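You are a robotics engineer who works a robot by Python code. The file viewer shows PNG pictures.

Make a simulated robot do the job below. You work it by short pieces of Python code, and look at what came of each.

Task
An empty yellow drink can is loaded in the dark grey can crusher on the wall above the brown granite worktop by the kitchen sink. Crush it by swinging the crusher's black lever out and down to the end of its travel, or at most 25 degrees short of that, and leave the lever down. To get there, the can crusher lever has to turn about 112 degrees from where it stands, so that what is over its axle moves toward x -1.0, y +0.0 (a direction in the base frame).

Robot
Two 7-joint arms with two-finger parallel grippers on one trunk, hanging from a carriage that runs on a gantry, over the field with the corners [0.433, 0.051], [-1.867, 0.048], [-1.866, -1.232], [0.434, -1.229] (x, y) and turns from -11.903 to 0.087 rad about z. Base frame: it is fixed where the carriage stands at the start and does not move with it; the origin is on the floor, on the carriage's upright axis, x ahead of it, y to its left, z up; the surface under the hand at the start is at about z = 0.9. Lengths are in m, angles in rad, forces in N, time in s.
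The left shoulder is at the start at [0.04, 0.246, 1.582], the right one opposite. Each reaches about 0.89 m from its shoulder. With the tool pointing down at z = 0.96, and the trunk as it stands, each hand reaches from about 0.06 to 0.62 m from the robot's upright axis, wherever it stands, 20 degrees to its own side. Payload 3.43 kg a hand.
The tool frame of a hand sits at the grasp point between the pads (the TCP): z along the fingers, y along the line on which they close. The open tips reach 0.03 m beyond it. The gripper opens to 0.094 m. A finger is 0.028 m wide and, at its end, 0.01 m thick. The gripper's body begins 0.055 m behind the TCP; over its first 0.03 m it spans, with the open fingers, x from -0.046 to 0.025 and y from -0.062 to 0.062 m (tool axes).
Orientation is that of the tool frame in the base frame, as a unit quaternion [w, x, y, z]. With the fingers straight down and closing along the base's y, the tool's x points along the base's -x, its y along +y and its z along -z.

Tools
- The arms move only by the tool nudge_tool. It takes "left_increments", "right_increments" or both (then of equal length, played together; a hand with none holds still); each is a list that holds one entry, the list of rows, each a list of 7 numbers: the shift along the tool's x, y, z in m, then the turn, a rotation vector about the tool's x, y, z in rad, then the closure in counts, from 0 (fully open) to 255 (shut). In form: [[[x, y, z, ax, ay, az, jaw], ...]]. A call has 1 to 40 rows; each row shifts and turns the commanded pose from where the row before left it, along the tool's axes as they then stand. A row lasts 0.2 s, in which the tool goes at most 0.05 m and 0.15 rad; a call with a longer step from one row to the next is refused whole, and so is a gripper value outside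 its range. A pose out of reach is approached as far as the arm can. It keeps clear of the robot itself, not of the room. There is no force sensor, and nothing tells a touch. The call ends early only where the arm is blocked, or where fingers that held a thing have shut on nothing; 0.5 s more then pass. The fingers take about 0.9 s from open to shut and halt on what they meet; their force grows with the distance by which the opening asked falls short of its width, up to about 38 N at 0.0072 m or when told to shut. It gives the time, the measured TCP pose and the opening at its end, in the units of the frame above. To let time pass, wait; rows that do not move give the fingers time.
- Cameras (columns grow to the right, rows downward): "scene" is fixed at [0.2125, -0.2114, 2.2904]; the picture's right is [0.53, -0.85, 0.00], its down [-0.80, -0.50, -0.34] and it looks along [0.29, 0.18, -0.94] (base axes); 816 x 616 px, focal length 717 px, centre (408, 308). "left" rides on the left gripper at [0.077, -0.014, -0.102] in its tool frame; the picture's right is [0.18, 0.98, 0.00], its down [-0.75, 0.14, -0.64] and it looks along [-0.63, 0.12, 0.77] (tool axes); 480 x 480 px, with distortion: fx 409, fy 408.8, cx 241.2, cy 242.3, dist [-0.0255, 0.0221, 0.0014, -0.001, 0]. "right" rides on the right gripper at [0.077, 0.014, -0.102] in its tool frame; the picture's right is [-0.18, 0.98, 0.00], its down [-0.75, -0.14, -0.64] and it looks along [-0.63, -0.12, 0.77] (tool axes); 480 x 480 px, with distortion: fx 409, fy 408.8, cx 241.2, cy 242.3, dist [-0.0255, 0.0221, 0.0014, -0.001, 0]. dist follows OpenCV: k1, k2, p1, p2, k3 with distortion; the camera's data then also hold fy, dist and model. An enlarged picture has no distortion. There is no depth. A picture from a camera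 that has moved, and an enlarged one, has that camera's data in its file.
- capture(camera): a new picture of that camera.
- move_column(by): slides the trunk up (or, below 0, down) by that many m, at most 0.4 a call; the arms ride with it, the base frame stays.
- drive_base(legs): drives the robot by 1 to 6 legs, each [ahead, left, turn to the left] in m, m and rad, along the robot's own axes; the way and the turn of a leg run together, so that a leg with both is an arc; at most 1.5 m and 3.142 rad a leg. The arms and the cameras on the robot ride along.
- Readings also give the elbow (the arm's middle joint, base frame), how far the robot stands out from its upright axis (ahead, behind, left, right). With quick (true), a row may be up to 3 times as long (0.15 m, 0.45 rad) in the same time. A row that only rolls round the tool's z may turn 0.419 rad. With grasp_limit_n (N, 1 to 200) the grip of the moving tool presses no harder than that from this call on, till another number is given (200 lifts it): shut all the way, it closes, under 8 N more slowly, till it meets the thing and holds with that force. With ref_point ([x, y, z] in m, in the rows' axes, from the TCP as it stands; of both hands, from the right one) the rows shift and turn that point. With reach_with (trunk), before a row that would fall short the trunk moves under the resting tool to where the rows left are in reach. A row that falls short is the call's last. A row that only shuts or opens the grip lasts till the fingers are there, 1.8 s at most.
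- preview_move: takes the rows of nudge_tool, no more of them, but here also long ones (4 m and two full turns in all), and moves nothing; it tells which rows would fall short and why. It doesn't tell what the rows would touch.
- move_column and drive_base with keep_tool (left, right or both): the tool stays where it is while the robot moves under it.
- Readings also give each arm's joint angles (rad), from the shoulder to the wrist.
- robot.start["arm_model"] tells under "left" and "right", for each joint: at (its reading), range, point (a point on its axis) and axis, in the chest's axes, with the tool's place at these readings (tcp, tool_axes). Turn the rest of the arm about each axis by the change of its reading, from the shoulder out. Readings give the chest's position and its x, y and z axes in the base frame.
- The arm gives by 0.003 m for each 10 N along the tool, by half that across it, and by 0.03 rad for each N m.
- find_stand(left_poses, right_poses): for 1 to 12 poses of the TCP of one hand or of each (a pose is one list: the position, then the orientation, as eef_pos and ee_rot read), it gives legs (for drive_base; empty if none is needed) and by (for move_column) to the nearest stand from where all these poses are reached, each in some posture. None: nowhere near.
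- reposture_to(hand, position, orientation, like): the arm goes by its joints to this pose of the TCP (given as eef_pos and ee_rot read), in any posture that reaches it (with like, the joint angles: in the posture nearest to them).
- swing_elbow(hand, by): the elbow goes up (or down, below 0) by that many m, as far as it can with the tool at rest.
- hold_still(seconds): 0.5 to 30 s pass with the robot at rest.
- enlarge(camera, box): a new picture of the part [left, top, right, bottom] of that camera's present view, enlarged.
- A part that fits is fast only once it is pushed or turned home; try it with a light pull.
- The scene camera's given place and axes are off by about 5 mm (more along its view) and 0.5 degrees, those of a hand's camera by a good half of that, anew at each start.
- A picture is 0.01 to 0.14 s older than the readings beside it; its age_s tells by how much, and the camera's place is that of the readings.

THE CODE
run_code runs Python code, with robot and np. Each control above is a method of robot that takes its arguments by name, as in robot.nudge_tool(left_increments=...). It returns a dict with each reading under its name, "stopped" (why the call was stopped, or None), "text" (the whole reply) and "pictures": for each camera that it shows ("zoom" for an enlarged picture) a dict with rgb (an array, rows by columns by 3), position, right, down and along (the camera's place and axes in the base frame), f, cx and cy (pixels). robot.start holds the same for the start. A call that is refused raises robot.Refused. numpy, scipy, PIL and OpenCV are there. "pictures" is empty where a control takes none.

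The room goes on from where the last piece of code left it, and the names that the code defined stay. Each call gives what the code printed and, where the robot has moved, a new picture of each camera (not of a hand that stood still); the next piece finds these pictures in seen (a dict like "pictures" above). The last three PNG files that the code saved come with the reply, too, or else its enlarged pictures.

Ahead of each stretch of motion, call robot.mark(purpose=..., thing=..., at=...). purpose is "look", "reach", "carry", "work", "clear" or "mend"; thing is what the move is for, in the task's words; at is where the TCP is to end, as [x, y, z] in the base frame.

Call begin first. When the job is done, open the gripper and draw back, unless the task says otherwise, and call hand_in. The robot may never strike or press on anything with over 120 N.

Request:
begin()

```text
The code runs in /workdir/runs/start0.
t: 0.0
left_eef_pos: [0.5781, 0.0666, 1.1492]
left_ee_rot: [0.001, 0.001, 1.0, 0.001]
left_opening: 0.0939
left_joint angles: [0.538, -0.166, -0.307, 1.176, 0.124, -1.737, 0.225]
left_elbow: [0.2344, 0.1805, 1.3128]
right_eef_pos: [0.363, -0.2873, 1.0]
right_ee_rot: [-0.001, 0.0, 1.0, 0.0]
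right_opening: 0.0939
right_joint angles: [0.414, 0.808, -0.965, 1.578, -1.157, -0.688, 1.946]
right_elbow: [0.1588, -0.4748, 1.3576]
trunk travel left (down, up): [-0.735, 0.046]
robot x, y, heading: [-0.0004, 0.002, -0.003]
stands out: [0.624, 0.094, 0.312, 0.557]
chest position: [-0.0002, 0.0003, 1.5817]
chest axes: [[1.0, 0.0, 0.0], [0.0, 1.0, 0.0], [0.0, 0.0, 1.0]]
at 0 s; pictures: scene, right, left
```

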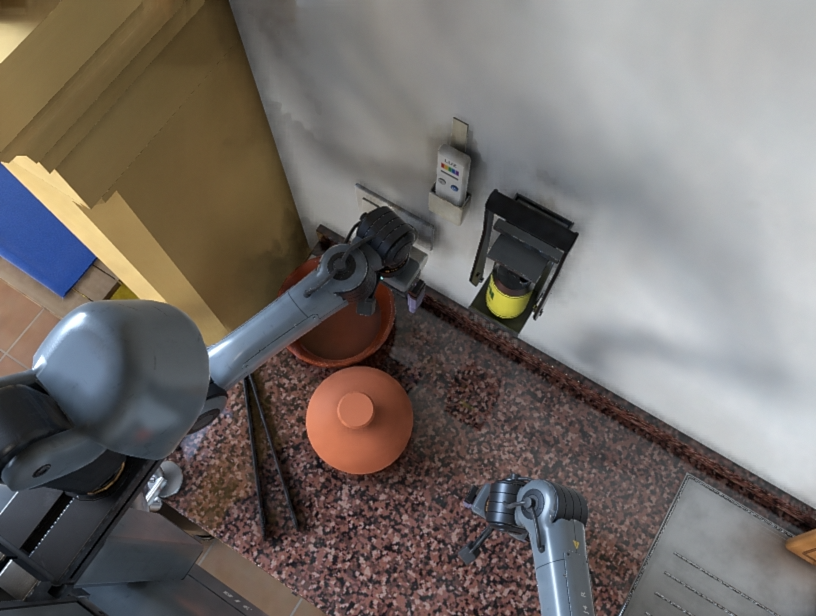

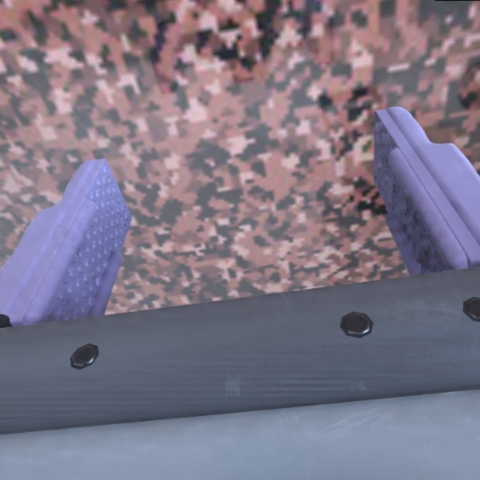

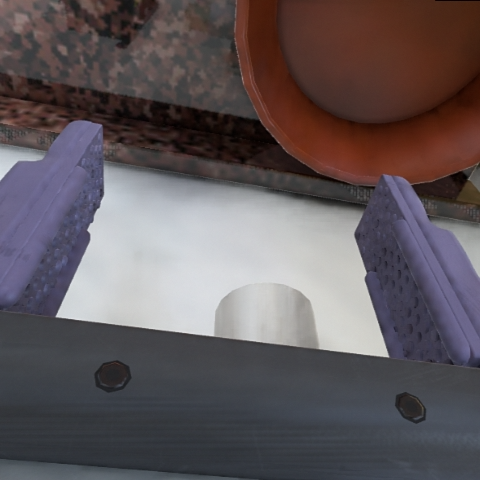

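```python
import json
print(robot.start.keys())
for k,v in robot.start['pictures'].items():
    print(k,{a:b for a,b in v.items() if a!='rgb'})
print(json.dumps(robot.start['arm_model'],default=lambda x: np.array(x).tolist()))
z1=robot.enlarge(camera='scene',box=[440,170,610,350])
print({a:b for a,b in z1['pictures']['zoom'].items() if a!='rgb'}, z1['pictures']['zoom']['rgb'].shape)
print(z1['text'])
```

```text
dict_keys(['stopped', 'text', 't', 'left_eef_pos', 'left_ee_rot', 'left_opening', 'left_joint angles', 'left_elbow', 'right_eef_pos', 'right_ee_rot', 'right_opening', 'right_joint angles', 'right_elbow', 'trunk travel left (down, up)', 'robot x, y, heading', 'stands out', 'chest position', 'chest axes', 'pictures', 'arm_model'])
scene {'position': array([ 0.2125, -0.2114,  2.2904]), 'right': array([ 0.5285, -0.8489,  0.    ]), 'down': array([-0.7992, -0.4976, -0.3373]), 'along': array([ 0.2863,  0.1783, -0.9414]), 'f': 716.7, 'cx': 408.0, 'cy': 308.0, 'age_s': 0.033}
right {'position': array([ 0.2861, -0.2729,  1.1015]), 'right': array([0.1837, 0.983 , 0.0022]), 'down': array([ 0.7527, -0.1421,  0.6429]), 'along': array([ 0.6322, -0.1164, -0.766 ]), 'f': 409.0, 'cx': 241.2, 'cy': 242.3, 'fy': 408.8, 'dist': array([-0.0255,  0.0221,  0.0014, -0.001 ,  0.    ]), 'model': 'radial', 'age_s': 0.026}
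left {'position': array([0.5005, 0.0524, 1.2508]), 'right': array([-1.843e-01,  9.829e-01,  5.000e-04]), 'down': array([0.7543, 0.1412, 0.6411]), 'along': array([ 0.6301,  0.1186, -0.7674]), 'f': 409.0, 'cx': 241.2, 'cy': 242.3, 'fy': 408.8, 'dist': array([-0.0255,  0.0221,  0.0014, -0.001 ,  0.    ]), 'model': 'radial', 'age_s': 0.025}
{"left": {"at": [0.53721, -0.16528, -0.30788, 1.17583, 0.12427, -1.73625, 0.22515], "range": [[-1.15192, 2.96706], [-0.40143, 2.56563], [-2.56563, 2.56563], [0.03491, 2.51327], [-1.46608, 1.46608], [-2.00713, 2.00713], [-3.00197, 3.00197]], "point": [[0.04, 0.1732, 0.0], [0.04, 0.2462, 0.0], [0.0913, 0.2295, -0.0861], [0.2358, 0.1811, -0.2705], [0.503, 0.0839, -0.2551], [0.5782, 0.0667, -0.2422], [0.5782, 0.0667, -0.2972]], "axis": [[0.0, -1.0, 0.0], [0.8592, 0.0, 0.5117], [-0.5047, 0.1645, 0.8475], [-0.3406, -0.94, -0.0204], [-0.1606, 0.0368, 0.9863], [-0.2232, -0.9748, 0.0], [0.0, 0.0, 1.0]], "slides": [false, false, false, false, false, false, false], "tcp": [0.5782, 0.0667, -0.4322], "tool_axes": [[-1.0, 0.0, 0.0], [0.0, 1.0, 0.0], [0.0, 0.0, -1.0]]}, "right": {"at": [0.41417, 0.80896, -0.96552, 1.57848, -1.15646, -0.68731, 1.94604], "range": [[-1.15192, 2.96706], [-0.40143, 2.56563], [-2.56563, 2.56563], [0.03491, 2.51327], [-1.46608, 1.46608], [-2.00713, 2.00713], [-3.00197, 3.00197]], "point": [[0.04, -0.1732, 0.0], [0.04, -0.2462, 0.0], [0.0682, -0.3197, -0.0642], [0.1579, -0.4736, -0.2239], [0.3813, -0.3338, -0.3318], [0.3632, -0.2877, -0.3922], [0.3632, -0.2877, -0.4472]], "axis": [[0.0, -1.0, 0.0], [-0.9155, 0.0, -0.4024], [0.2778, -0.7236, -0.6319], [0.5872, -0.3927, 0.7078], [0.2837, -0.7191, -0.6343], [0.9304, 0.3666, 0.0004], [0.0004, 0.0, -1.0]], "slides": [false, false, false, false, false, false, false], "tcp": [0.3633,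 -0.2877, -0.5822], "tool_axes": [[-1.0, -0.0001, -0.0004], [-0.0001, 1.0, 0.0], [0.0004, 0.0, -1.0]]}}
{'position': array([ 0.2125, -0.2114,  2.2904]), 'right': array([ 0.5285, -0.8489,  0.    ]), 'down': array([-0.7992, -0.4976, -0.3373]), 'along': array([ 0.2863,  0.1783, -0.9414]), 'f': 2452.8, 'cx': 7.6, 'cy': 472.3, 'age_s': 0.033} (616, 816, 3)
3.42 times; it has an f, cx and cy of its own
at 0 s; pictures: 002_zoom.png
```

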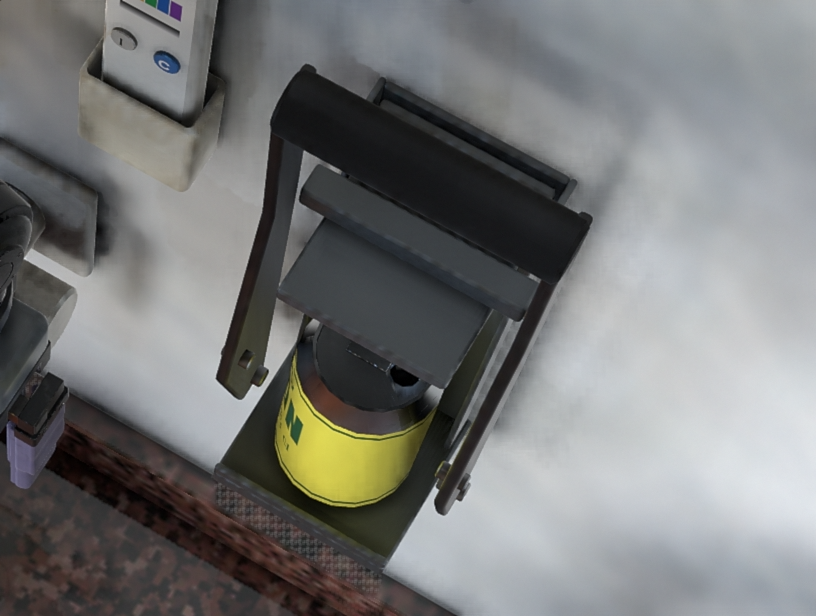

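```python
from PIL import Image
import cv2
def save(p,name,gamma=1.0,scale=1):
    a=p['rgb'] if isinstance(p,dict) else p
    a=(255*(a/255.)**gamma).astype(np.uint8)
    im=Image.fromarray(a)
    if scale!=1: im=im.resize((int(im.width*scale),int(im.height*scale)),Image.LANCZOS)
    im.save(name)
z2=robot.enlarge(camera='scene',box=[460,235,575,337])['pictures']['zoom']
z3=robot.enlarge(camera='scene',box=[470,178,590,280])['pictures']['zoom']
z1=z1['pictures']['zoom']
save(z2,'a.png',0.6,1.5);save(z3,'b.png',0.6,1.5)
for z in (z2,z3): print(z['f'],z['cx'],z['cy'])
```

```text
4328.5 -253.3 440.9
4328.5 -328.8 785.1
at 0 s; pictures: a.png, b.png
```

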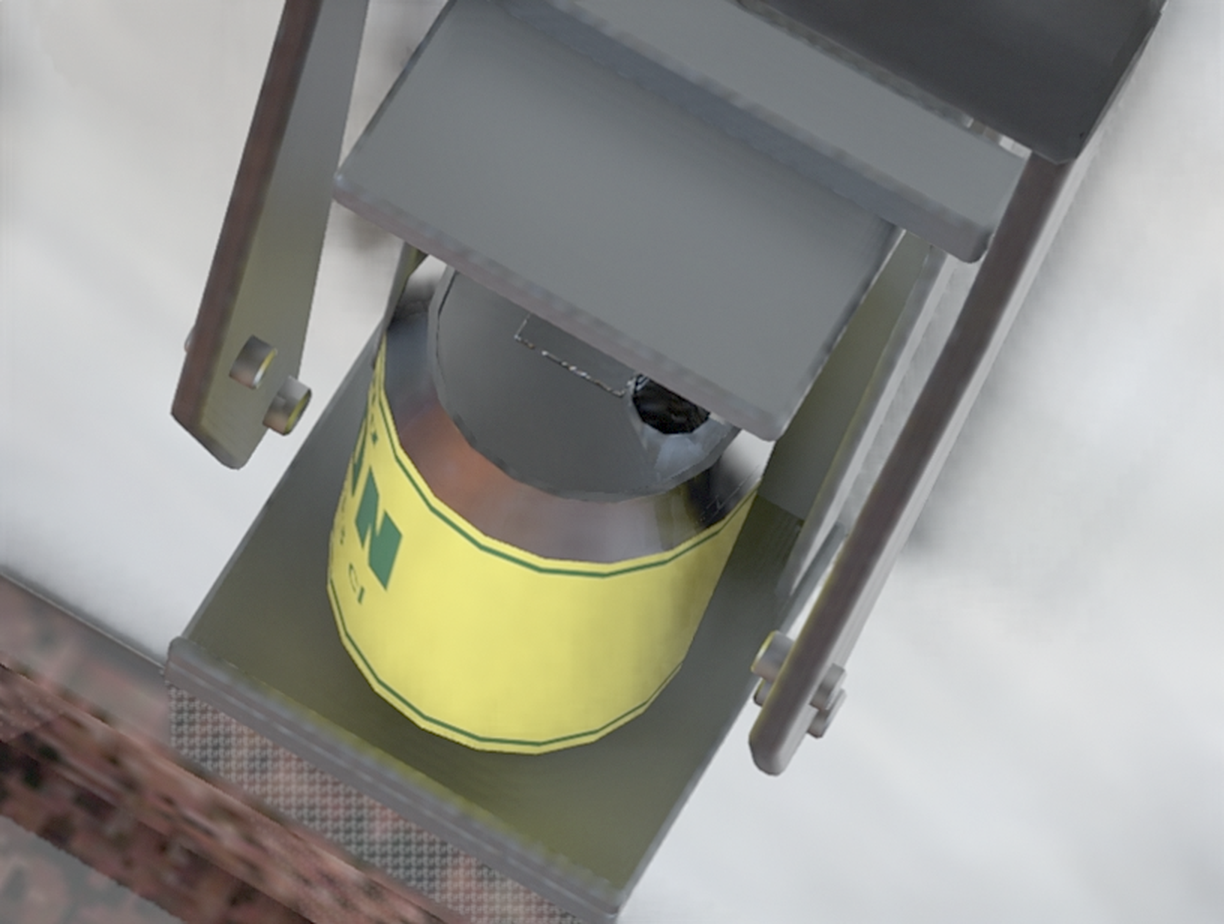

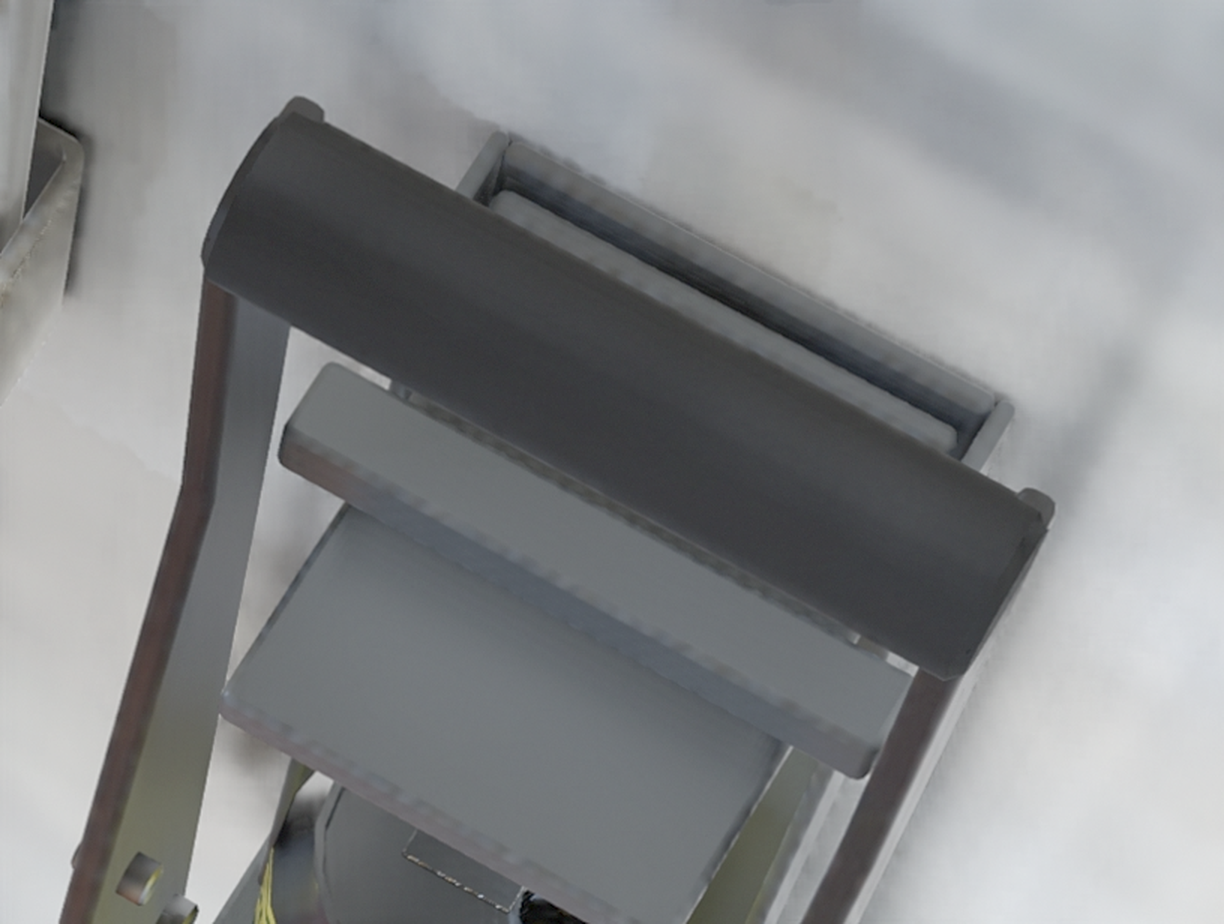

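```python
S=robot.start['pictures']['scene'];L0=robot.start['pictures']['left'];R0=robot.start['pictures']['right']
def ray(p,u,v):
    if 'dist' in p:
        K=np.array([[p['f'],0,p['cx']],[0,p['fy'],p['cy']],[0,0,1]])
        x,y=cv2.undistortPoints(np.array([[[u,v]]],float),K,np.array(p['dist']))[0,0]
    else: x,y=(u-p['cx'])/p['f'],(v-p['cy'])/p['f']
    d=p['along']+x*p['right']+y*p['down']
    return np.array(p['position']),d/np.linalg.norm(d)
def hit(p,u,v,ax,val):
    o,d=ray(p,u,v);return o+d*(val-o[ax])/d[ax]
def proj(p,X):
    d=np.array(X)-p['position'];z=d@p['along'];x=d@p['right']/z;y=d@p['down']/z
    if 'dist' in p:
        k1,k2,p1,p2,k3=p['dist'];r=x*x+y*y;s=1+k1*r+k2*r*r
        x,y=x*s+2*p1*x*y+p2*(r+2*x*x),y*s+p1*(r+2*y*y)+2*p2*x*y
        return np.array([p['f']*x+p['cx'],p['fy']*y+p['cy']])
    return np.array([p['f']*x+p['cx'],p['f']*y+p['cy']])
def tri(obs):
    A=np.zeros((3,3));b=np.zeros(3);rs=[ray(*o) for o in obs]
    for o,d in rs:
        M=np.eye(3)-np.outer(d,d);A+=M;b+=M@o
    X=np.linalg.solve(A,b)
    return X,[float(np.linalg.norm(np.cross(X-o,d))) for o,d in rs]
np.set_printoptions(precision=4,suppress=True)
for uv in [(560,385),(680,462),(440,318)]: print('scene bottom',hit(S,*uv,2,0.9))
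for uv in [(570,369),(700,443),(800,501),(440,292)]: print('scene top',hit(S,*uv,2,0.95),hit(S,*uv,2,1.0))
for uv in [(0,143),(200,177),(470,222)]: print('left top',hit(L0,*uv,2,0.95),hit(L0,*uv,2,1.0))
for uv in [(0,73),(200,112)]: print('left bot',hit(L0,*uv,2,0.9))
save(L0,'a.png',0.7,2)
z4=robot.enlarge(camera='scene',box=[340,110,620,400])['pictures']['zoom'];save(z4,'b.png',0.7,1.5)
```

```text
scene bottom [ 0.657  -0.2899  0.9   ]
scene bottom [ 0.6447 -0.5553  0.9   ]
scene bottom [ 0.6515 -0.0153  0.9   ]
scene top [ 0.6792 -0.2887  0.95  ] [ 0.6617 -0.2858  1.    ]
scene top [ 0.6808 -0.5599  0.95  ] [ 0.6633 -0.5469  1.    ]
scene top [ 0.6802 -0.7568  0.95  ] [ 0.6627 -0.7365  1.    ]
scene top [0.6829 0.0061 0.95  ] [ 0.6654 -0.0021  1.    ]
left top [ 0.6809 -0.1099  0.95  ] [ 0.6509 -0.0829  1.    ]
left top [0.6831 0.0513 0.95  ] [0.6527 0.0515 1.    ]
left top [0.6842 0.3028 0.95  ] [0.6536 0.2612 1.    ]
left bot [ 0.6442 -0.125   0.9   ]
left bot [0.6474 0.0431 0.9   ]
at 0 s; pictures: a.png, b.png
```

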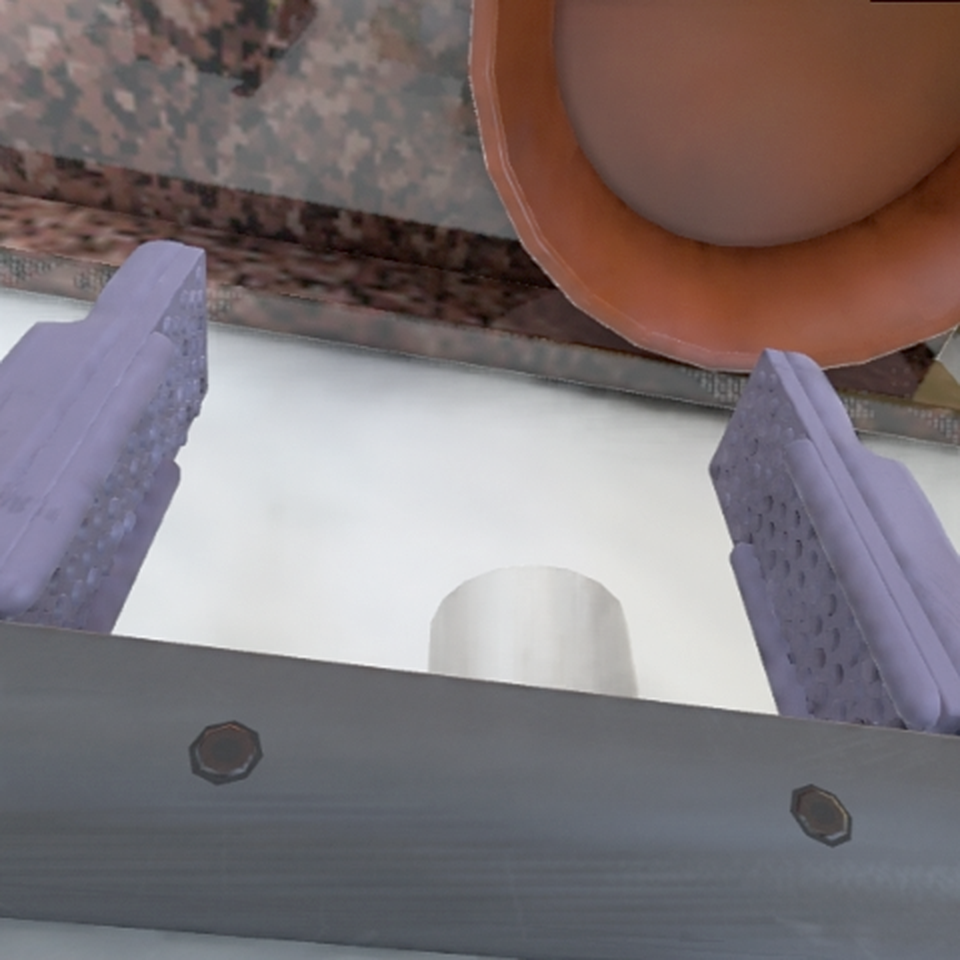

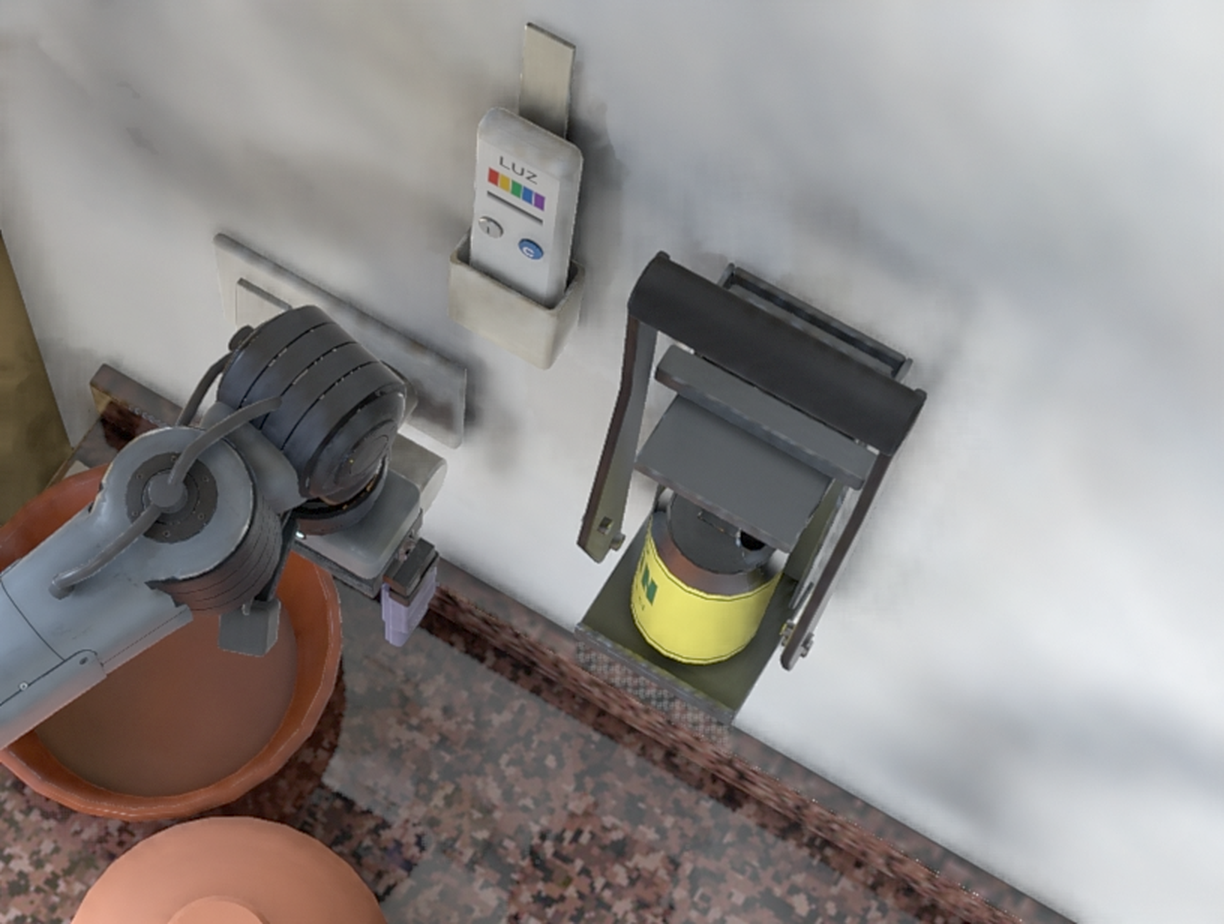

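```python
a=hit(z3,500/1.5,131/1.5,0,0.68);b=hit(z3,1016/1.5,401/1.5,0,0.68);print('plate top',a,b)
y0=(a[1]+b[1])/2;print(y0)
def sym(p,uv1,uv2,y0):
    o,d1=ray(p,*uv1);_,d2=ray(p,*uv2)
    # same z
    A=o+d1/(-d1[2]);B=o+d2/(-d2[2]);m=(A+B)/2
    s=(y0-o[1])/(m[1]-o[1]);return o+(A-o)*s,o+(B-o)*s
print('grip',sym(z3,(255/1.5,190/1.5),(1000/1.5,590/1.5),y0))
print('floor front',sym(z2,(170/1.5,645/1.5),(625/1.5,900/1.5),y0))
print('ram front',sym(z2,(335/1.5,180/1.5),(780/1.5,420/1.5),y0))
print('pin upper inner',sym(z2,(265/1.5,367/1.5),(765/1.5,650/1.5),y0))
print('arm end',sym(z2,(190/1.5,425/1.5),(765/1.5,750/1.5),y0))
print('floor back R', hit(z2,800/1.5,520/1.5,0,0.675))
for z in np.arange(1.1,1.55,0.05):
    print(round(z,2),'grip',hit(z3,255/1.5,190/1.5,2,z),hit(z3,1000/1.5,590/1.5,2,z),'pinU',hit(z2,265/1.5,367/1.5,2,z),'pinL',hit(z2,298/1.5,412/1.5,2,z),'floorF',hit(z2,170/1.5,645/1.5,2,z),hit(z2,625/1.5,900/1.5,2,z))
```

```text
plate top [ 0.68   -0.0901  1.4543] [ 0.68   -0.1739  1.4558]
-0.13200887392334298
grip (array([ 0.6178, -0.0764,  1.5208]), array([ 0.6182, -0.1877,  1.5208]))
floor front (array([ 0.6017, -0.0856,  1.1912]), array([ 0.6029, -0.1784,  1.1912]))
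ram front (array([ 0.5981, -0.0952,  1.4151]), array([ 0.5992, -0.1689,  1.4151]))
pin upper inner (array([ 0.6216, -0.0843,  1.2801]), array([ 0.6215, -0.1797,  1.2801]))
arm end (array([ 0.6133, -0.0763,  1.261 ]), array([ 0.6136, -0.1877,  1.261 ]))
floor back R [ 0.675  -0.1711  1.2097]
1.1 grip [ 0.8394 -0.0025  1.1   ] [ 0.84   -0.1747  1.1   ] pinU [ 0.6946 -0.0616  1.1   ] pinL [ 0.6897 -0.0719  1.1   ] floorF [ 0.6341 -0.0752  1.1   ] [ 0.6353 -0.1757  1.1   ]
1.15 grip [ 0.8131 -0.0113  1.15  ] [ 0.8137 -0.1762  1.15  ] pinU [ 0.6743 -0.0679  1.15  ] pinL [ 0.6696 -0.0778  1.15  ] floorF [ 0.6164 -0.0809  1.15  ] [ 0.6175 -0.1772  1.15  ]
1.2 grip [ 0.7868 -0.0201  1.2   ] [ 0.7873 -0.1778  1.2   ] pinU [ 0.6541 -0.0742  1.2   ] pinL [ 0.6496 -0.0837  1.2   ] floorF [ 0.5986 -0.0866  1.2   ] [ 0.5997 -0.1787  1.2   ]
1.25 grip [ 0.7604 -0.0289  1.25  ] [ 0.761  -0.1793  1.25  ] pinU [ 0.6338 -0.0805  1.25  ] pinL [ 0.6296 -0.0895  1.25  ] floorF [ 0.5809 -0.0923  1.25  ] [ 0.582  -0.1802  1.25  ]
1.3 grip [ 0.7341 -0.0376  1.3   ] [ 0.7346 -0.1808  1.3   ] pinU [ 0.6136 -0.0868  1.3   ] pinL [ 0.6095 -0.0954  1.3   ] floorF [ 0.5632 -0.098   1.3   ] [ 0.5642 -0.1817  1.3   ]
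1.35 grip [ 0.7078 -0.0464  1.35  ] [ 0.7082 -0.1824  1.35  ] pinU [ 0.5933 -0.0931  1.35  ] pinL [ 0.5895 -0.1012  1.35  ] floorF [ 0.5455 -0.1038  1.35  ] [ 0.5465 -0.1832  1.35  ]
1.4 grip [ 0.6814 -0.0552  1.4   ] [ 0.6819 -0.1839  1.4   ] pinU [ 0.5731 -0.0994  1.4   ] pinL [ 0.5694 -0.1071  1.4   ] floorF [ 0.5278 -0.1095  1.4   ] [ 0.5287 -0.1847  1.4   ]
1.45 grip [ 0.6551 -0.0639  1.45  ] [ 0.6555 -0.1855  1.45  ] pinU [ 0.5528 -0.1057  1.45  ] pinL [ 0.5494 -0.1129  1.45  ] floorF [ 0.5101 -0.1152  1.45  ] [ 0.511  -0.1862  1.45  ]
1.5 grip [ 0.6288 -0.0727  1.5   ] [ 0.6292 -0.187   1.5   ] pinU [ 0.5326 -0.1119  1.5   ] pinL [ 0.5293 -0.1188  1.5   ] floorF [ 0.4924 -0.1209  1.5   ] [ 0.4932 -0.1877  1.5   ]
at 0 s; pictures: none, as the robot has not moved
```

```python
from scipy.spatial.transform import Rotation as Rot, Slerp
def q2R(q): return Rot.from_quat([q[1],q[2],q[3],q[0]]).as_matrix()
def R2q(R):
    q=Rot.from_matrix(R).as_quat();return [q[3],q[0],q[1],q[2]]
def Rtool(a,s):
    a=np.radians(a);z=np.array([np.sin(a),0,-np.cos(a)]);x=np.array([0,s,0.]);return np.c_[x,np.cross(z,x),z]
def rows_from(p,R,poses):
    rows=[];p=np.array(p,float)
    for P,Q,j in poses:
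        rows.append([*map(float,R.T@(P-p)),*map(float,Rot.from_matrix(R.T@Q).as_rotvec()),float(j)]);p,R=np.array(P),Q
    return rows
def seg(p,R,P,Q,j0,j1,n):
    sl=Slerp([0,1],Rot.from_matrix([R,Q]))
    return [(np.array(p)+(np.array(P)-p)*t,sl(t).as_matrix(),j0+(j1-j0)*t) for t in np.linspace(0,1,n+1)[1:]]
st=robot.start
p0=np.array(st['right_eef_pos']);Rr0=q2R(st['right_ee_rot'])
G=np.array([0.618,-0.132,1.521]);A=np.array([0.625,-0.132,1.26])
def arc(th,G,A): return A+Rot.from_rotvec([0,-np.radians(th),0]).apply(G-A)
for s in (1,-1):
  for a0,a1 in ((55,90),(70,90),(60,75)):
    Q=Rtool(a0,s)
    poses=[(np.array([0.42,-0.22,1.40]),Q,0),(G-0.09*Q[:,2],Q,0),(G,Q,0)]+[(arc(t,G,A),Rtool(a0+(a1-a0)*t/112,s),0) for t in np.linspace(14,112,8)]
    r=robot.preview_move(right_increments=[rows_from(p0,Rr0,poses)])
    print(s,a0,a1,r['text'])
print(r.keys())
```

```text
1 55 90 right hand would fall short: row 1, 2, 3, 4, 5, 6, 7, 8, 9, 10, 11 (row 1: joint 5, 7 at its end (1 is at the shoulder); short by 0.136 m and 0.593 rad; another posture of the arm reaches the last pose; with reach_with the robot looks for a place from which the rows are in reach)
1 70 90 right hand would fall short: row 1, 2, 3, 6, 7, 8, 9, 10, 11 (row 1: joint 4 at its end (1 is at the shoulder); short by 0.103 m and 0.471 rad; another posture of the arm reaches the last pose; with reach_with the robot looks for a place from which the rows are in reach)
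1 60 75 right hand would fall short: row 1, 2, 3, 4, 5, 6, 7, 8, 9, 10, 11 (row 1: joint 4, 5, 7 at its end (1 is at the shoulder); short by 0.092 m and 0.401 rad; another posture of the arm reaches the last pose; with reach_with the robot looks for a place from which the rows are in reach)
-1 55 90 right hand would fall short: row 1, 2, 6, 7, 8, 9, 10, 11 (row 1: joint 4, 5 at its end (1 is at the shoulder); short by 0.08 m and 0.349 rad; another posture of the arm reaches the last pose; with reach_with the robot looks for a place from which the rows are in reach)
-1 70 90 right hand would fall short: row 1, 2, 6, 7, 8, 9, 10, 11 (row 1: joint 4, 5 at its end (1 is at the shoulder); short by 0.085 m and 0.401 rad; another posture of the arm reaches the last pose; with reach_with the robot looks for a place from which the rows are in reach)
-1 60 75 right hand would fall short: row 1, 2, 6, 7, 8, 9, 10, 11 (row 1: joint 4, 5 at its end (1 is at the shoulder); short by 0.085 m and 0.367 rad; another posture of the arm reaches the last pose; with reach_with the robot looks for a place from which the rows are in reach)
dict_keys(['stopped', 'text', 'right hand would fall short', 'pictures'])
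at 0 s; pictures: scene
```

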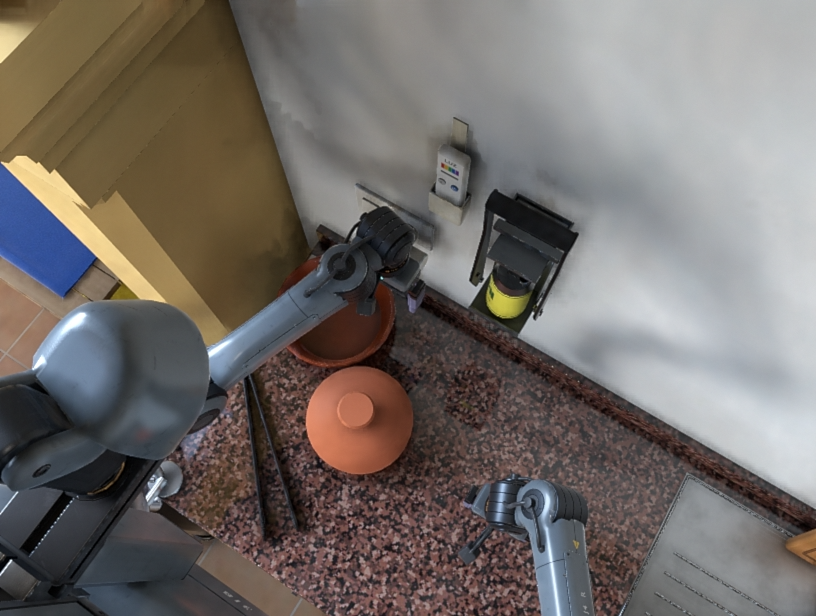

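```python
from scipy.optimize import least_squares
AM=st['arm_model']
def fk(q,hand='right',full=False):
    m=AM[hand];R=np.eye(3);t=np.zeros(3);pts=[];axs=[]
    for i in range(7):
        ax=np.array(m['axis'][i]);ax=ax/np.linalg.norm(ax);pt=np.array(m['point'][i])
        pts.append(R@pt+t);axs.append(R@ax)
        Ri=cv2.Rodrigues(ax*(q[i]-m['at'][i]))[0]
        t=R@(pt-Ri@pt)+t;R=R@Ri
    P=R@np.array(m['tcp'])+t;Q=R@np.array(m['tool_axes']).T
    return (P,Q,np.array(pts),np.array(axs)) if full else (P,Q)
rng=np.array(AM['right']['range'])
def ik(P,Q,chest,q0,hand='right',w=0.01,qref=None):
    qref=q0 if qref is None else qref
    def f(q):
        p,R=fk(q,hand);u=(q-rng.mean(1))/(np.diff(rng)[:,0]/2)
        return np.r_[(p+chest-P)*10,Rot.from_matrix(R.T@Q).as_rotvec()*3,w*(q-qref),0.02*u**4]
    r=least_squares(f,np.clip(q0,rng[:,0]+1e-3,rng[:,1]-1e-3),bounds=(rng[:,0],rng[:,1]),max_nfev=60)
    return r.x,np.linalg.norm(r.fun[:6])
q00=np.array(st['right_joint angles'])
print(fk(np.zeros(7),full=True))
for ch in ([-0.15,0,1.5817],[-0.15,0.08,1.5817]):
 ch=np.array(ch)
 for s in (1,-1):
  for a0,a1 in ((65,80),):
    print(ch,s,a0,a1)
    Q=Rtool(a0,s);q=q00.copy()
    poses=seg(p0+ch*[1,1,0],Rr0,G-0.09*Q[:,2],Q,0,0,5)+[(G,Q,0)]+[(arc(t,G,A),Rtool(a0+(a1-a0)*t/112,s),0) for t in np.linspace(16,112,7)]
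    for P,Q,_ in poses:
        q,e=ik(P,Q,ch,q);print(P,q.round(2),round(e,3),(fk(q,full=True)[2][3]+ch).round(2))
```

```text
(array([ 0.0401, -0.2462, -0.8899]), array([[-1.    ,  0.    ,  0.0001],
       [ 0.    ,  1.    , -0.    ],
       [-0.0001, -0.    , -1.    ]]), array([[ 0.04  , -0.1732,  0.    ],
       [ 0.04  , -0.2462,  0.    ],
       [ 0.04  , -0.2462, -0.1016],
       [ 0.0712, -0.2463, -0.3388],
       [ 0.04  , -0.2462, -0.6218],
       [ 0.04  , -0.2462, -0.6999],
       [ 0.04  , -0.2462, -0.7549]]), array([[ 0.    , -1.    ,  0.    ],
       [-1.    ,  0.    ,  0.    ],
       [ 0.    , -0.    , -1.    ],
       [ 0.0001, -1.    , -0.    ],
       [-1.    , -0.0001, -0.0001],
       [-0.    , -1.    ,  0.0001],
       [ 0.0001, -0.    , -1.    ]]))
[-0.15    0.      1.5817] 1 65 80
[ 0.2777 -0.2562  1.1118] [ 0.62  0.95 -1.02  1.83 -1.13 -0.55  2.39] 0.0 [ 0.03 -0.51  1.41]
[ 0.3424 -0.2252  1.2236] [ 0.76  0.96 -0.94  1.97 -1.13 -0.55  2.77] 0.0 [ 0.05 -0.51  1.44]
[ 0.4071 -0.1941  1.3354] [ 0.66  0.64 -0.43  1.96 -1.45 -0.82  3.  ] 0.003 [ 0.08 -0.44  1.38]
[ 0.4717 -0.1631  1.4472] [ 0.74  0.27 -0.19  1.85 -1.47 -1.2   3.  ] 0.111 [ 0.13 -0.33  1.36]
[ 0.5364 -0.132   1.559 ] [ 0.89  0.17 -0.35  1.75 -0.56 -1.44  2.5 ] 0.0 [ 0.17 -0.29  1.39]
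[ 0.618 -0.132  1.521] [ 0.96  0.16 -0.47  1.44 -0.17 -1.2   2.22] 0.0 [ 0.18 -0.29  1.41]
[ 0.5463 -0.132   1.509 ] [ 0.77  0.22 -0.5   1.76  0.04 -1.31  2.07] 0.0 [ 0.14 -0.31  1.36]
[ 0.4808 -0.132   1.4776] [ 0.66  0.38 -0.68  2.    0.35 -1.33  1.99] 0.0 [ 0.11 -0.35  1.34]
[ 0.4264 -0.132   1.4294] [ 0.74  0.61 -1.11  2.13  0.86 -1.29  1.91] 0.0 [ 0.1  -0.42  1.37]
[ 0.3873 -0.132   1.3681] [ 0.36  0.44 -0.95  2.16  1.1  -0.97  1.47] 0.0 [ 0.02 -0.37  1.29]
[ 0.3667 -0.132   1.2984] [ 0.14  0.43 -0.89  2.09  0.96 -0.7   1.58] 0.0 [-0.05 -0.36  1.27]
[ 0.3662 -0.132   1.2258] [ 0.04  0.4  -0.86  1.91  0.85 -0.47  1.72] 0.0 [-0.08 -0.36  1.26]
[ 0.3856 -0.132   1.1557] [ 0.04  0.32 -0.82  1.63  0.76 -0.25  1.85] 0.0 [-0.08 -0.33  1.25]
[-0.15    0.      1.5817] -1 65 80
[ 0.2777 -0.2562  1.1118] [ 1.09  0.81 -1.62  1.82 -1.26 -0.66  2.25] 0.0 [ 0.12 -0.47  1.46]
[ 0.3424 -0.2252  1.2236] [ 1.64  0.61 -2.05  1.94 -1.27 -0.57  2.34] 0.0 [ 0.18 -0.42  1.59]
[ 0.4071 -0.1941  1.3354] [ 1.95  0.47 -2.15  1.95 -1.23 -0.54  2.16] 0.0 [ 0.19 -0.38  1.68]
[ 0.4717 -0.1631  1.4472] [ 2.07  0.47 -2.07  1.87 -1.16 -0.59  1.71] 0.0 [ 0.17 -0.37  1.72]
[ 0.5364 -0.132   1.559 ] [ 2.05  0.53 -1.87  1.7  -0.97 -0.63  1.06] 0.0 [ 0.17 -0.39  1.71]
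[ 0.618 -0.132  1.521] [ 1.82  0.45 -1.76  1.37 -0.77 -0.63  0.72] 0.0 [ 0.2  -0.37  1.66]
[ 0.5463 -0.132   1.509 ] [ 1.75  0.59 -1.64  1.7  -0.89 -0.85  0.82] 0.0 [ 0.18 -0.41  1.63]
[ 0.4808 -0.132   1.4776] [ 1.66  0.67 -1.59  1.95 -1.   -1.04  0.95] 0.0 [ 0.17 -0.43  1.61]
[ 0.4264 -0.132   1.4294] [ 1.48  0.74 -1.55  2.12 -0.94 -1.27  0.9 ] 0.0 [ 0.16 -0.45  1.56]
[ 0.3873 -0.132   1.3681] [ 1.7   0.61 -2.05  2.18 -0.84 -1.41  1.22] 0.0 [ 0.18 -0.42  1.61]
[ 0.3667 -0.132   1.2984] [ 1.65  0.42 -2.26  2.09 -0.97 -1.56  1.58] 0.0 [ 0.21 -0.36  1.59]
[ 0.3662 -0.132   1.2258] [ 1.54  0.23 -2.42  1.89 -1.02 -1.63  1.84] 0.0 [ 0.22 -0.3   1.55]
[ 0.3856 -0.132   1.1557] [ 1.36  0.   -2.57  1.53 -1.33 -1.59  2.32] 0.047 [ 0.22 -0.23  1.48]
[-0.15    0.08    1.5817] 1 65 80
[ 0.2777 -0.1922  1.1118] [ 0.6   0.98 -1.    1.83 -1.12 -0.52  2.36] 0.0 [ 0.02 -0.43  1.42]
[ 0.3424 -0.1772  1.2236] [ 0.71  1.03 -0.89  1.96 -1.1  -0.49  2.7 ] 0.0 [ 0.03 -0.44  1.45]
[ 0.4071 -0.1621  1.3354] [ 0.78  0.95 -0.69  1.99 -1.18 -0.59  3.  ] 0.001 [ 0.06 -0.43  1.45]
[ 0.4717 -0.1471  1.4472] [ 0.72  0.44 -0.14  1.87 -1.47 -1.03  3.  ] 0.084 [ 0.12 -0.31  1.37]
[ 0.5364 -0.132   1.559 ] [ 0.82  0.14 -0.06  1.78 -0.78 -1.41  2.45] 0.0 [ 0.16 -0.21  1.38]
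[ 0.618 -0.132  1.521] [ 0.89  0.2  -0.25  1.48 -0.34 -1.17  2.17] 0.0 [ 0.17 -0.23  1.4 ]
[ 0.5463 -0.132   1.509 ] [ 0.67  0.19 -0.18  1.8  -0.24 -1.27  2.05] 0.0 [ 0.12 -0.22  1.34]
[ 0.4808 -0.132   1.4776] [ 0.45  0.25 -0.22  2.05 -0.08 -1.26  1.97] 0.0 [ 0.06 -0.24  1.3 ]
[ 0.4264 -0.132   1.4294] [ 0.24  0.38 -0.35  2.21  0.25 -1.15  1.84] 0.0 [-0.01 -0.28  1.28]
[ 0.3873 -0.132   1.3681] [ 0.03  0.43 -0.43  2.25  0.48 -0.93  1.71] 0.0 [-0.07 -0.29  1.27]
[ 0.3667 -0.132   1.2984] [-0.11  0.46 -0.48  2.18  0.54 -0.66  1.74] 0.0 [-0.12 -0.3   1.27]
[ 0.3662 -0.132   1.2258] [-0.16  0.44 -0.51  1.99  0.54 -0.41  1.8 ] 0.0 [-0.13 -0.3   1.27]
[ 0.3856 -0.132   1.1557] [-0.11  0.36 -0.52  1.71  0.51 -0.18  1.86] 0.0 [-0.12 -0.27  1.26]
[-0.15    0.08    1.5817] -1 65 80
[ 0.2777 -0.1922  1.1118] [ 1.05  0.85 -1.57  1.82 -1.25 -0.67  2.19] 0.0 [ 0.1  -0.4   1.46]
[ 0.3424 -0.1772  1.2236] [ 1.6   0.73 -1.99  1.95 -1.26 -0.61  2.23] 0.0 [ 0.16 -0.37  1.58]
[ 0.4071 -0.1621  1.3354] [ 1.9   0.65 -2.1   1.98 -1.23 -0.61  2.  ] 0.0 [ 0.17 -0.35  1.66]
[ 0.4717 -0.1471  1.4472] [ 2.    0.7  -1.98  1.92 -1.13 -0.66  1.5 ] 0.0 [ 0.15 -0.36  1.69]
[ 0.5364 -0.132   1.559 ] [ 1.98  0.77 -1.78  1.76 -0.9  -0.62  0.83] 0.0 [ 0.14 -0.38  1.68]
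[ 0.618 -0.132  1.521] [ 1.78  0.65 -1.69  1.43 -0.7  -0.59  0.55] 0.0 [ 0.17 -0.35  1.64]
[ 0.5463 -0.132   1.509 ] [ 1.7   0.81 -1.59  1.76 -0.77 -0.78  0.61] 0.0 [ 0.14 -0.39  1.61]
[ 0.4808 -0.132   1.4776] [ 1.58  0.94 -1.54  2.03 -0.75 -0.96  0.63] 0.0 [ 0.12 -0.42  1.59]
[ 0.4264 -0.132   1.4294] [ 1.46  1.05 -1.64  2.21 -0.35 -1.13  0.36] 0.0 [ 0.08 -0.44  1.56]
[ 0.3873 -0.132   1.3681] [ 1.13  1.02 -1.79  2.24  0.83 -1.11 -0.65] 0.001 [ 0.07 -0.44  1.49]
[ 0.3667 -0.132   1.2984] [ 0.68  0.93 -1.54  2.14  1.1  -0.86 -1.  ] 0.0 [ 0.03 -0.42  1.4 ]
[ 0.3662 -0.132   1.2258] [ 0.41  0.82 -1.35  1.94  1.04 -0.62 -1.  ] 0.0 [-0.   -0.39  1.35]
[ 0.3856 -0.132   1.1557] [ 0.3   0.68 -1.23  1.66  0.95 -0.41 -0.91] 0.0 [-0.02 -0.36  1.31]
at 0 s; pictures: none, as the robot has not moved
```

```python
camT={k:Rr0.T@np.array(R0[k]) for k in('right','down','along')};camP=Rr0.T@(R0['position']-p0)
def vcam(P,Q):
    c={k:Q@v for k,v in camT.items()};c.update(position=P+Q@camP,f=409.,cx=241.2,cy=242.3);return c
print('cabinet',hit(S,270,130,0,0.68))
for back in (0.2,0.26):
 sh=np.array([back,0,0])
 for s in (1,-1):
  for a0,a1 in ((70,90),(80,90)):
    Q=Rtool(a0,s)
    poses=seg(p0-sh,Rr0,G-0.10*Q[:,2],Q,0,0,6)+[(G,Q,0)]+[(arc(t,G,A),Rtool(min(a0+t,a1),s),0) for t in np.linspace(14,112,8)]
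    r=robot.preview_move(right_increments=[rows_from(p0-sh,Rr0,poses)])
    print(back,s,a0,a1,r['text'])
for s in (1,-1):
    Q=Rtool(75,s)
    for P,Q_,_ in seg(p0-[0.2,0,0],Rr0,G-0.10*Q[:,2],Q,0,0,10):
        c=vcam(P,Q_);print(s,P,[proj(c,X).round() for X in (G+[0,.055,0],G-[0,.055,0],A+[0,.055,0],A-[0,.055,0])])
```

```text
cabinet [0.68   0.3566 1.2436]
0.2 1 70 90 every row is in reach
0.2 1 80 90 every row is in reach
0.2 -1 70 90 every row is in reach
0.2 -1 80 90 every row is in reach
0.26 1 70 90 every row is in reach
0.26 1 80 90 every row is in reach
0.26 -1 70 90 every row is in reach
0.26 -1 80 90 every row is in reach
1 [ 0.1988 -0.2718  1.0547] [array([2720., 3814.]), array([1687., 3321.]), array([793., 823.]), array([604., 843.])]
1 [ 0.2347 -0.2562  1.1094] [array([1713., 1694.]), array([1228., 1661.]), array([738., 564.]), array([583., 612.])]
1 [ 0.2705 -0.2407  1.1641] [array([1373.,  992.]), array([1039., 1051.]), array([676., 378.]), array([544., 448.])]
1 [ 0.3064 -0.2252  1.2188] [array([1178.,  618.]), array([915., 720.]), array([604., 235.]), array([491., 324.])]
1 [ 0.3422 -0.2097  1.2734] [array([1028.,  371.]), array([810., 506.]), array([517., 121.]), array([424., 230.])]
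1 [ 0.378  -0.1941  1.3281] [array([889., 193.]), array([708., 358.]), array([412.,  33.]), array([343., 162.])]
1 [ 0.4139 -0.1786  1.3828] [array([744.,  63.]), array([601., 256.]), array([286., -27.]), array([248., 120.])]
1 [ 0.4497 -0.1631  1.4375] [array([583., -23.]), array([488., 195.]), array([141., -51.]), array([144., 110.])]
1 [ 0.4856 -0.1475  1.4922] [array([404., -56.]), array([371., 174.]), array([-16., -30.]), array([ 39., 133.])]
1 [ 0.5214 -0.132   1.5469] [array([216., -26.]), array([258., 194.]), array([-170.,   45.]), array([-56., 191.])]
-1 [ 0.1988 -0.2718  1.0547] [array([1041., 3067.]), array([ 514., 2750.]), array([539., 900.]), array([371., 871.])]
-1 [ 0.2347 -0.2562  1.1094] [array([ 418., 1595.]), array([ 169., 1496.]), array([391., 703.]), array([260., 669.])]
-1 [ 0.2705 -0.2407  1.1641] [array([ 227., 1099.]), array([  53., 1032.]), array([314., 563.]), array([203., 523.])]
-1 [ 0.3064 -0.2252  1.2188] [array([141., 832.]), array([ -1., 770.]), array([275., 453.]), array([177., 403.])]
-1 [ 0.3422 -0.2097  1.2734] [array([100., 655.]), array([-25., 588.]), array([265., 359.]), array([176., 297.])]
-1 [ 0.378  -0.1941  1.3281] [array([ 85., 521.]), array([-31., 443.]), array([279., 277.]), array([199., 198.])]
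-1 [ 0.4139 -0.1786  1.3828] [array([ 92., 413.]), array([-18., 317.]), array([317., 203.]), array([250., 101.])]
-1 [ 0.4497 -0.1631  1.4375] [array([120., 322.]), array([ 18., 199.]), array([385., 140.]), array([341.,   6.])]
-1 [ 0.4856 -0.1475  1.4922] [array([173., 247.]), array([88., 84.]), array([488.,  92.]), array([489., -86.])]
-1 [ 0.5214 -0.132   1.5469] [array([258., 194.]), array([216., -26.]), array([632.,  71.]), array([ 729., -161.])]
at 0 s; pictures: scene
```

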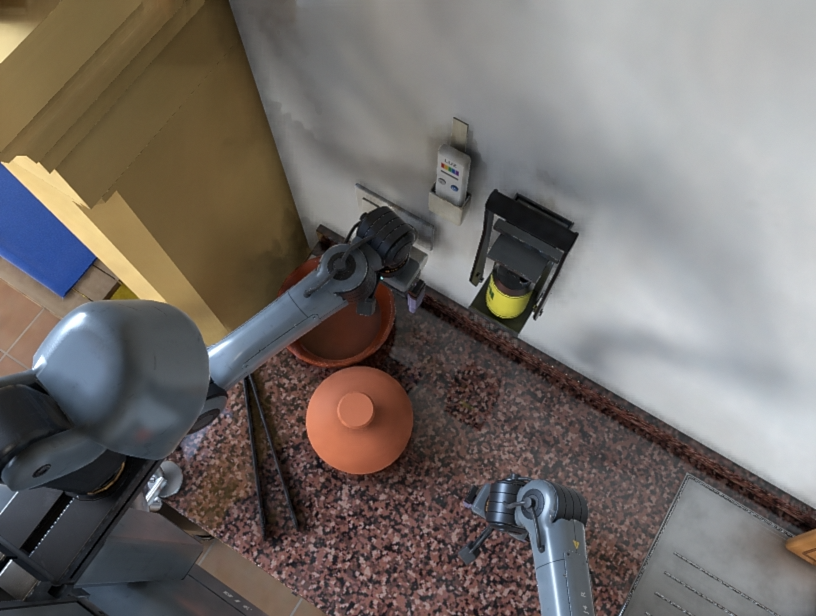

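```python
def state(r): return np.array(r['right_eef_pos']),q2R(r['right_ee_rot'])
def prof(n,k=2):
    v=np.minimum(1,np.minimum(np.arange(1,n+1),np.arange(n,0,-1))/(k+1.));return np.cumsum(v)/v.sum()
def segs(p,R,P,Q,j0,j1,vl=0.045,va=0.135,k=2):
    d=np.linalg.norm(P-p);an=Rot.from_matrix(R.T@Q).magnitude()
    n=1
    while np.diff(np.r_[0,prof(n,k)]).max()*max(d/vl,an/va)>1:n+=1
    sl=Slerp([0,1],Rot.from_matrix([R,Q]))
    return [(p+(P-p)*t,sl(min(t,1)).as_matrix(),j0+(j1-j0)*min(t,1)) for t in prof(n,k)]
robot.mark(purpose='reach',thing="can crusher's black lever",at=G.tolist())
r=robot.drive_base(legs=[[-0.2,0,0]]);print(r['text'])
if not r['stopped']:
    p,R=state(r);Q=Rtool(75,1);Ppre=G-0.10*Q[:,2]
    t=0.63;P1=p+(Ppre-p)*t+[0,0.015,0];Q1=Slerp([0,1],Rot.from_matrix([R,Q]))(t).as_matrix()
    rows=rows_from(p,R,segs(p,R,P1,Q1,0,0))
    pv=robot.preview_move(right_increments=[rows])['text'];print(len(rows),pv)
    if 'every row' in pv:
        r=robot.nudge_tool(right_increments=[rows]);print(r['text']);print(P1,R2q(Q1))
```

```text
t: 1.9
left_eef_pos: [0.3762, 0.0671, 1.1504]
left_ee_rot: [0.001, 0.001, 1.0, 0.001]
left_opening: 0.0939
left_joint angles: [0.538, -0.166, -0.307, 1.176, 0.124, -1.737, 0.225]
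left_elbow: [0.0353, 0.1803, 1.3119]
right_eef_pos: [0.1608, -0.289, 0.9998]
right_ee_rot: [-0.001, 0.0, 1.0, 0.0]
right_opening: 0.0939
right_joint angles: [0.414, 0.81, -0.965, 1.578, -1.157, -0.688, 1.946]
right_elbow: [-0.0434, -0.4744, 1.358]
trunk travel left (down, up): [-0.735, 0.046]
robot x, y, heading: [-0.2072, -0.0011, 0.001]
stands out: [0.624, 0.094, 0.312, 0.557]
chest position: [-0.203, -0.0013, 1.583]
chest axes: [[1.0, -0.0001, -0.0001], [0.0001, 1.0, 0.0], [0.0001, 0.0, 1.0]]
12 every row is in reach
t: 4.7
left_eef_pos: [0.3749, 0.0674, 1.15]
left_ee_rot: [0.001, 0.001, 1.0, 0.001]
left_opening: 0.0939
left_joint angles: [0.538, -0.166, -0.309, 1.175, 0.124, -1.737, 0.225]
left_elbow: [0.0353, 0.1803, 1.3119]
right_eef_pos: [0.3879, -0.1738, 1.3457]
right_ee_rot: [0.298, 0.392, 0.816, 0.301]
right_opening: 0.0939
right_joint angles: [0.656, 0.688, -0.545, 1.948, -1.07, -0.833, 2.806]
right_elbow: [0.0272, -0.4504, 1.3809]
right joints allow a turn about the tool's z of: [1.047, -6.283]
trunk travel left (down, up): [-0.735, 0.046]
robot x, y, heading: [-0.1994, 0.0024, 0.002]
stands out: [0.644, 0.094, 0.312, 0.532]
chest position: [-0.2017, -0.0011, 1.5824]
chest axes: [[1.0, -0.0001, 0.0], [0.0001, 1.0, 0.0], [0.0, 0.0, 1.0]]
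[ 0.388  -0.1751  1.3445] [np.float64(0.29935893197798247), np.float64(0.39068804470957613), np.float64(0.8172366531156063), np.float64(0.2997854805863885)]
at 5 s; pictures: scene, right, left
```

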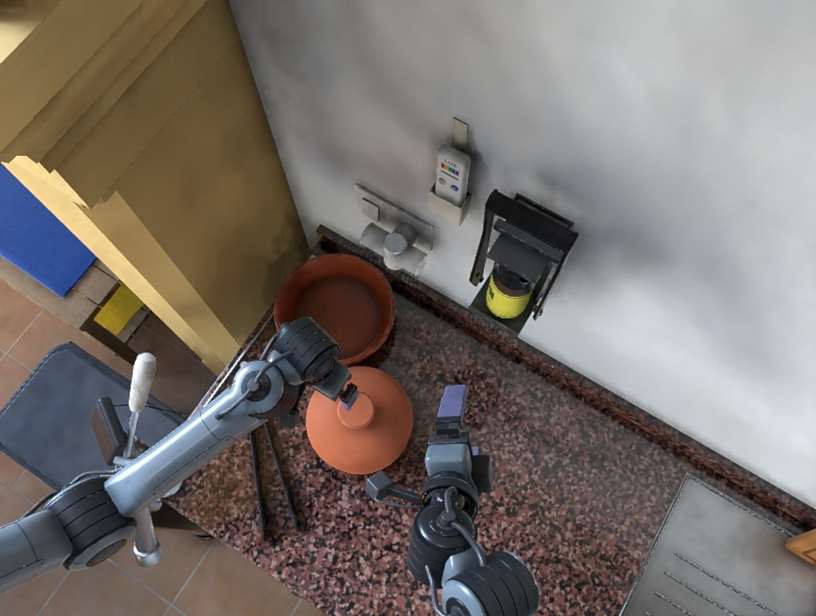

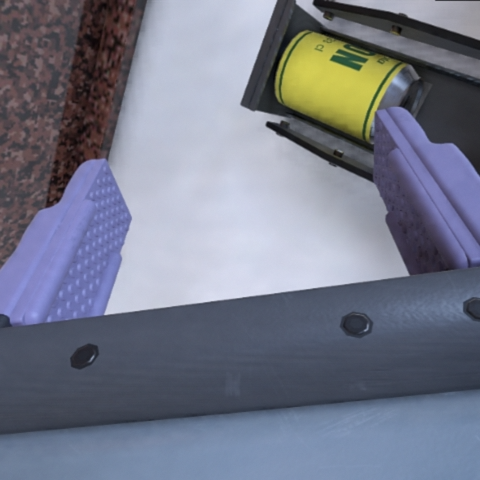

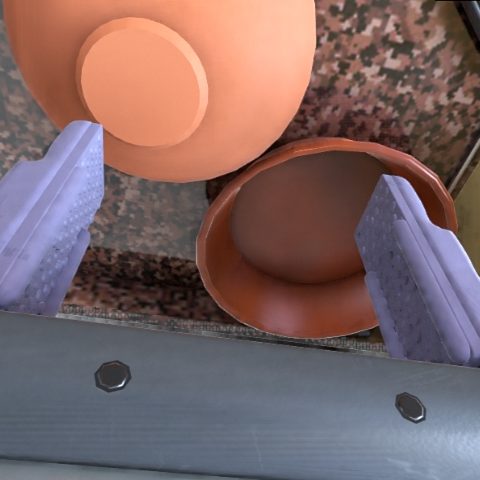

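```python
H1=seen['right']
h1=robot.enlarge(camera='right',box=[235,0,435,200])['pictures']['zoom'];save(h1,'a.png',0.5,2.5)
print(h1['rgb'].shape,{a:b for a,b in h1.items() if a!='rgb'})
```

```text
(480, 480, 3) {'position': array([ 0.2803, -0.1288,  1.4004]), 'right': array([0.5449, 0.353 , 0.7606]), 'down': array([-0.1417, -0.8552,  0.4985]), 'along': array([ 0.8265, -0.3794, -0.4159]), 'f': 967.8, 'cx': 15.3, 'cy': 580.1, 'age_s': 0.049}
at 5 s; pictures: a.png
```

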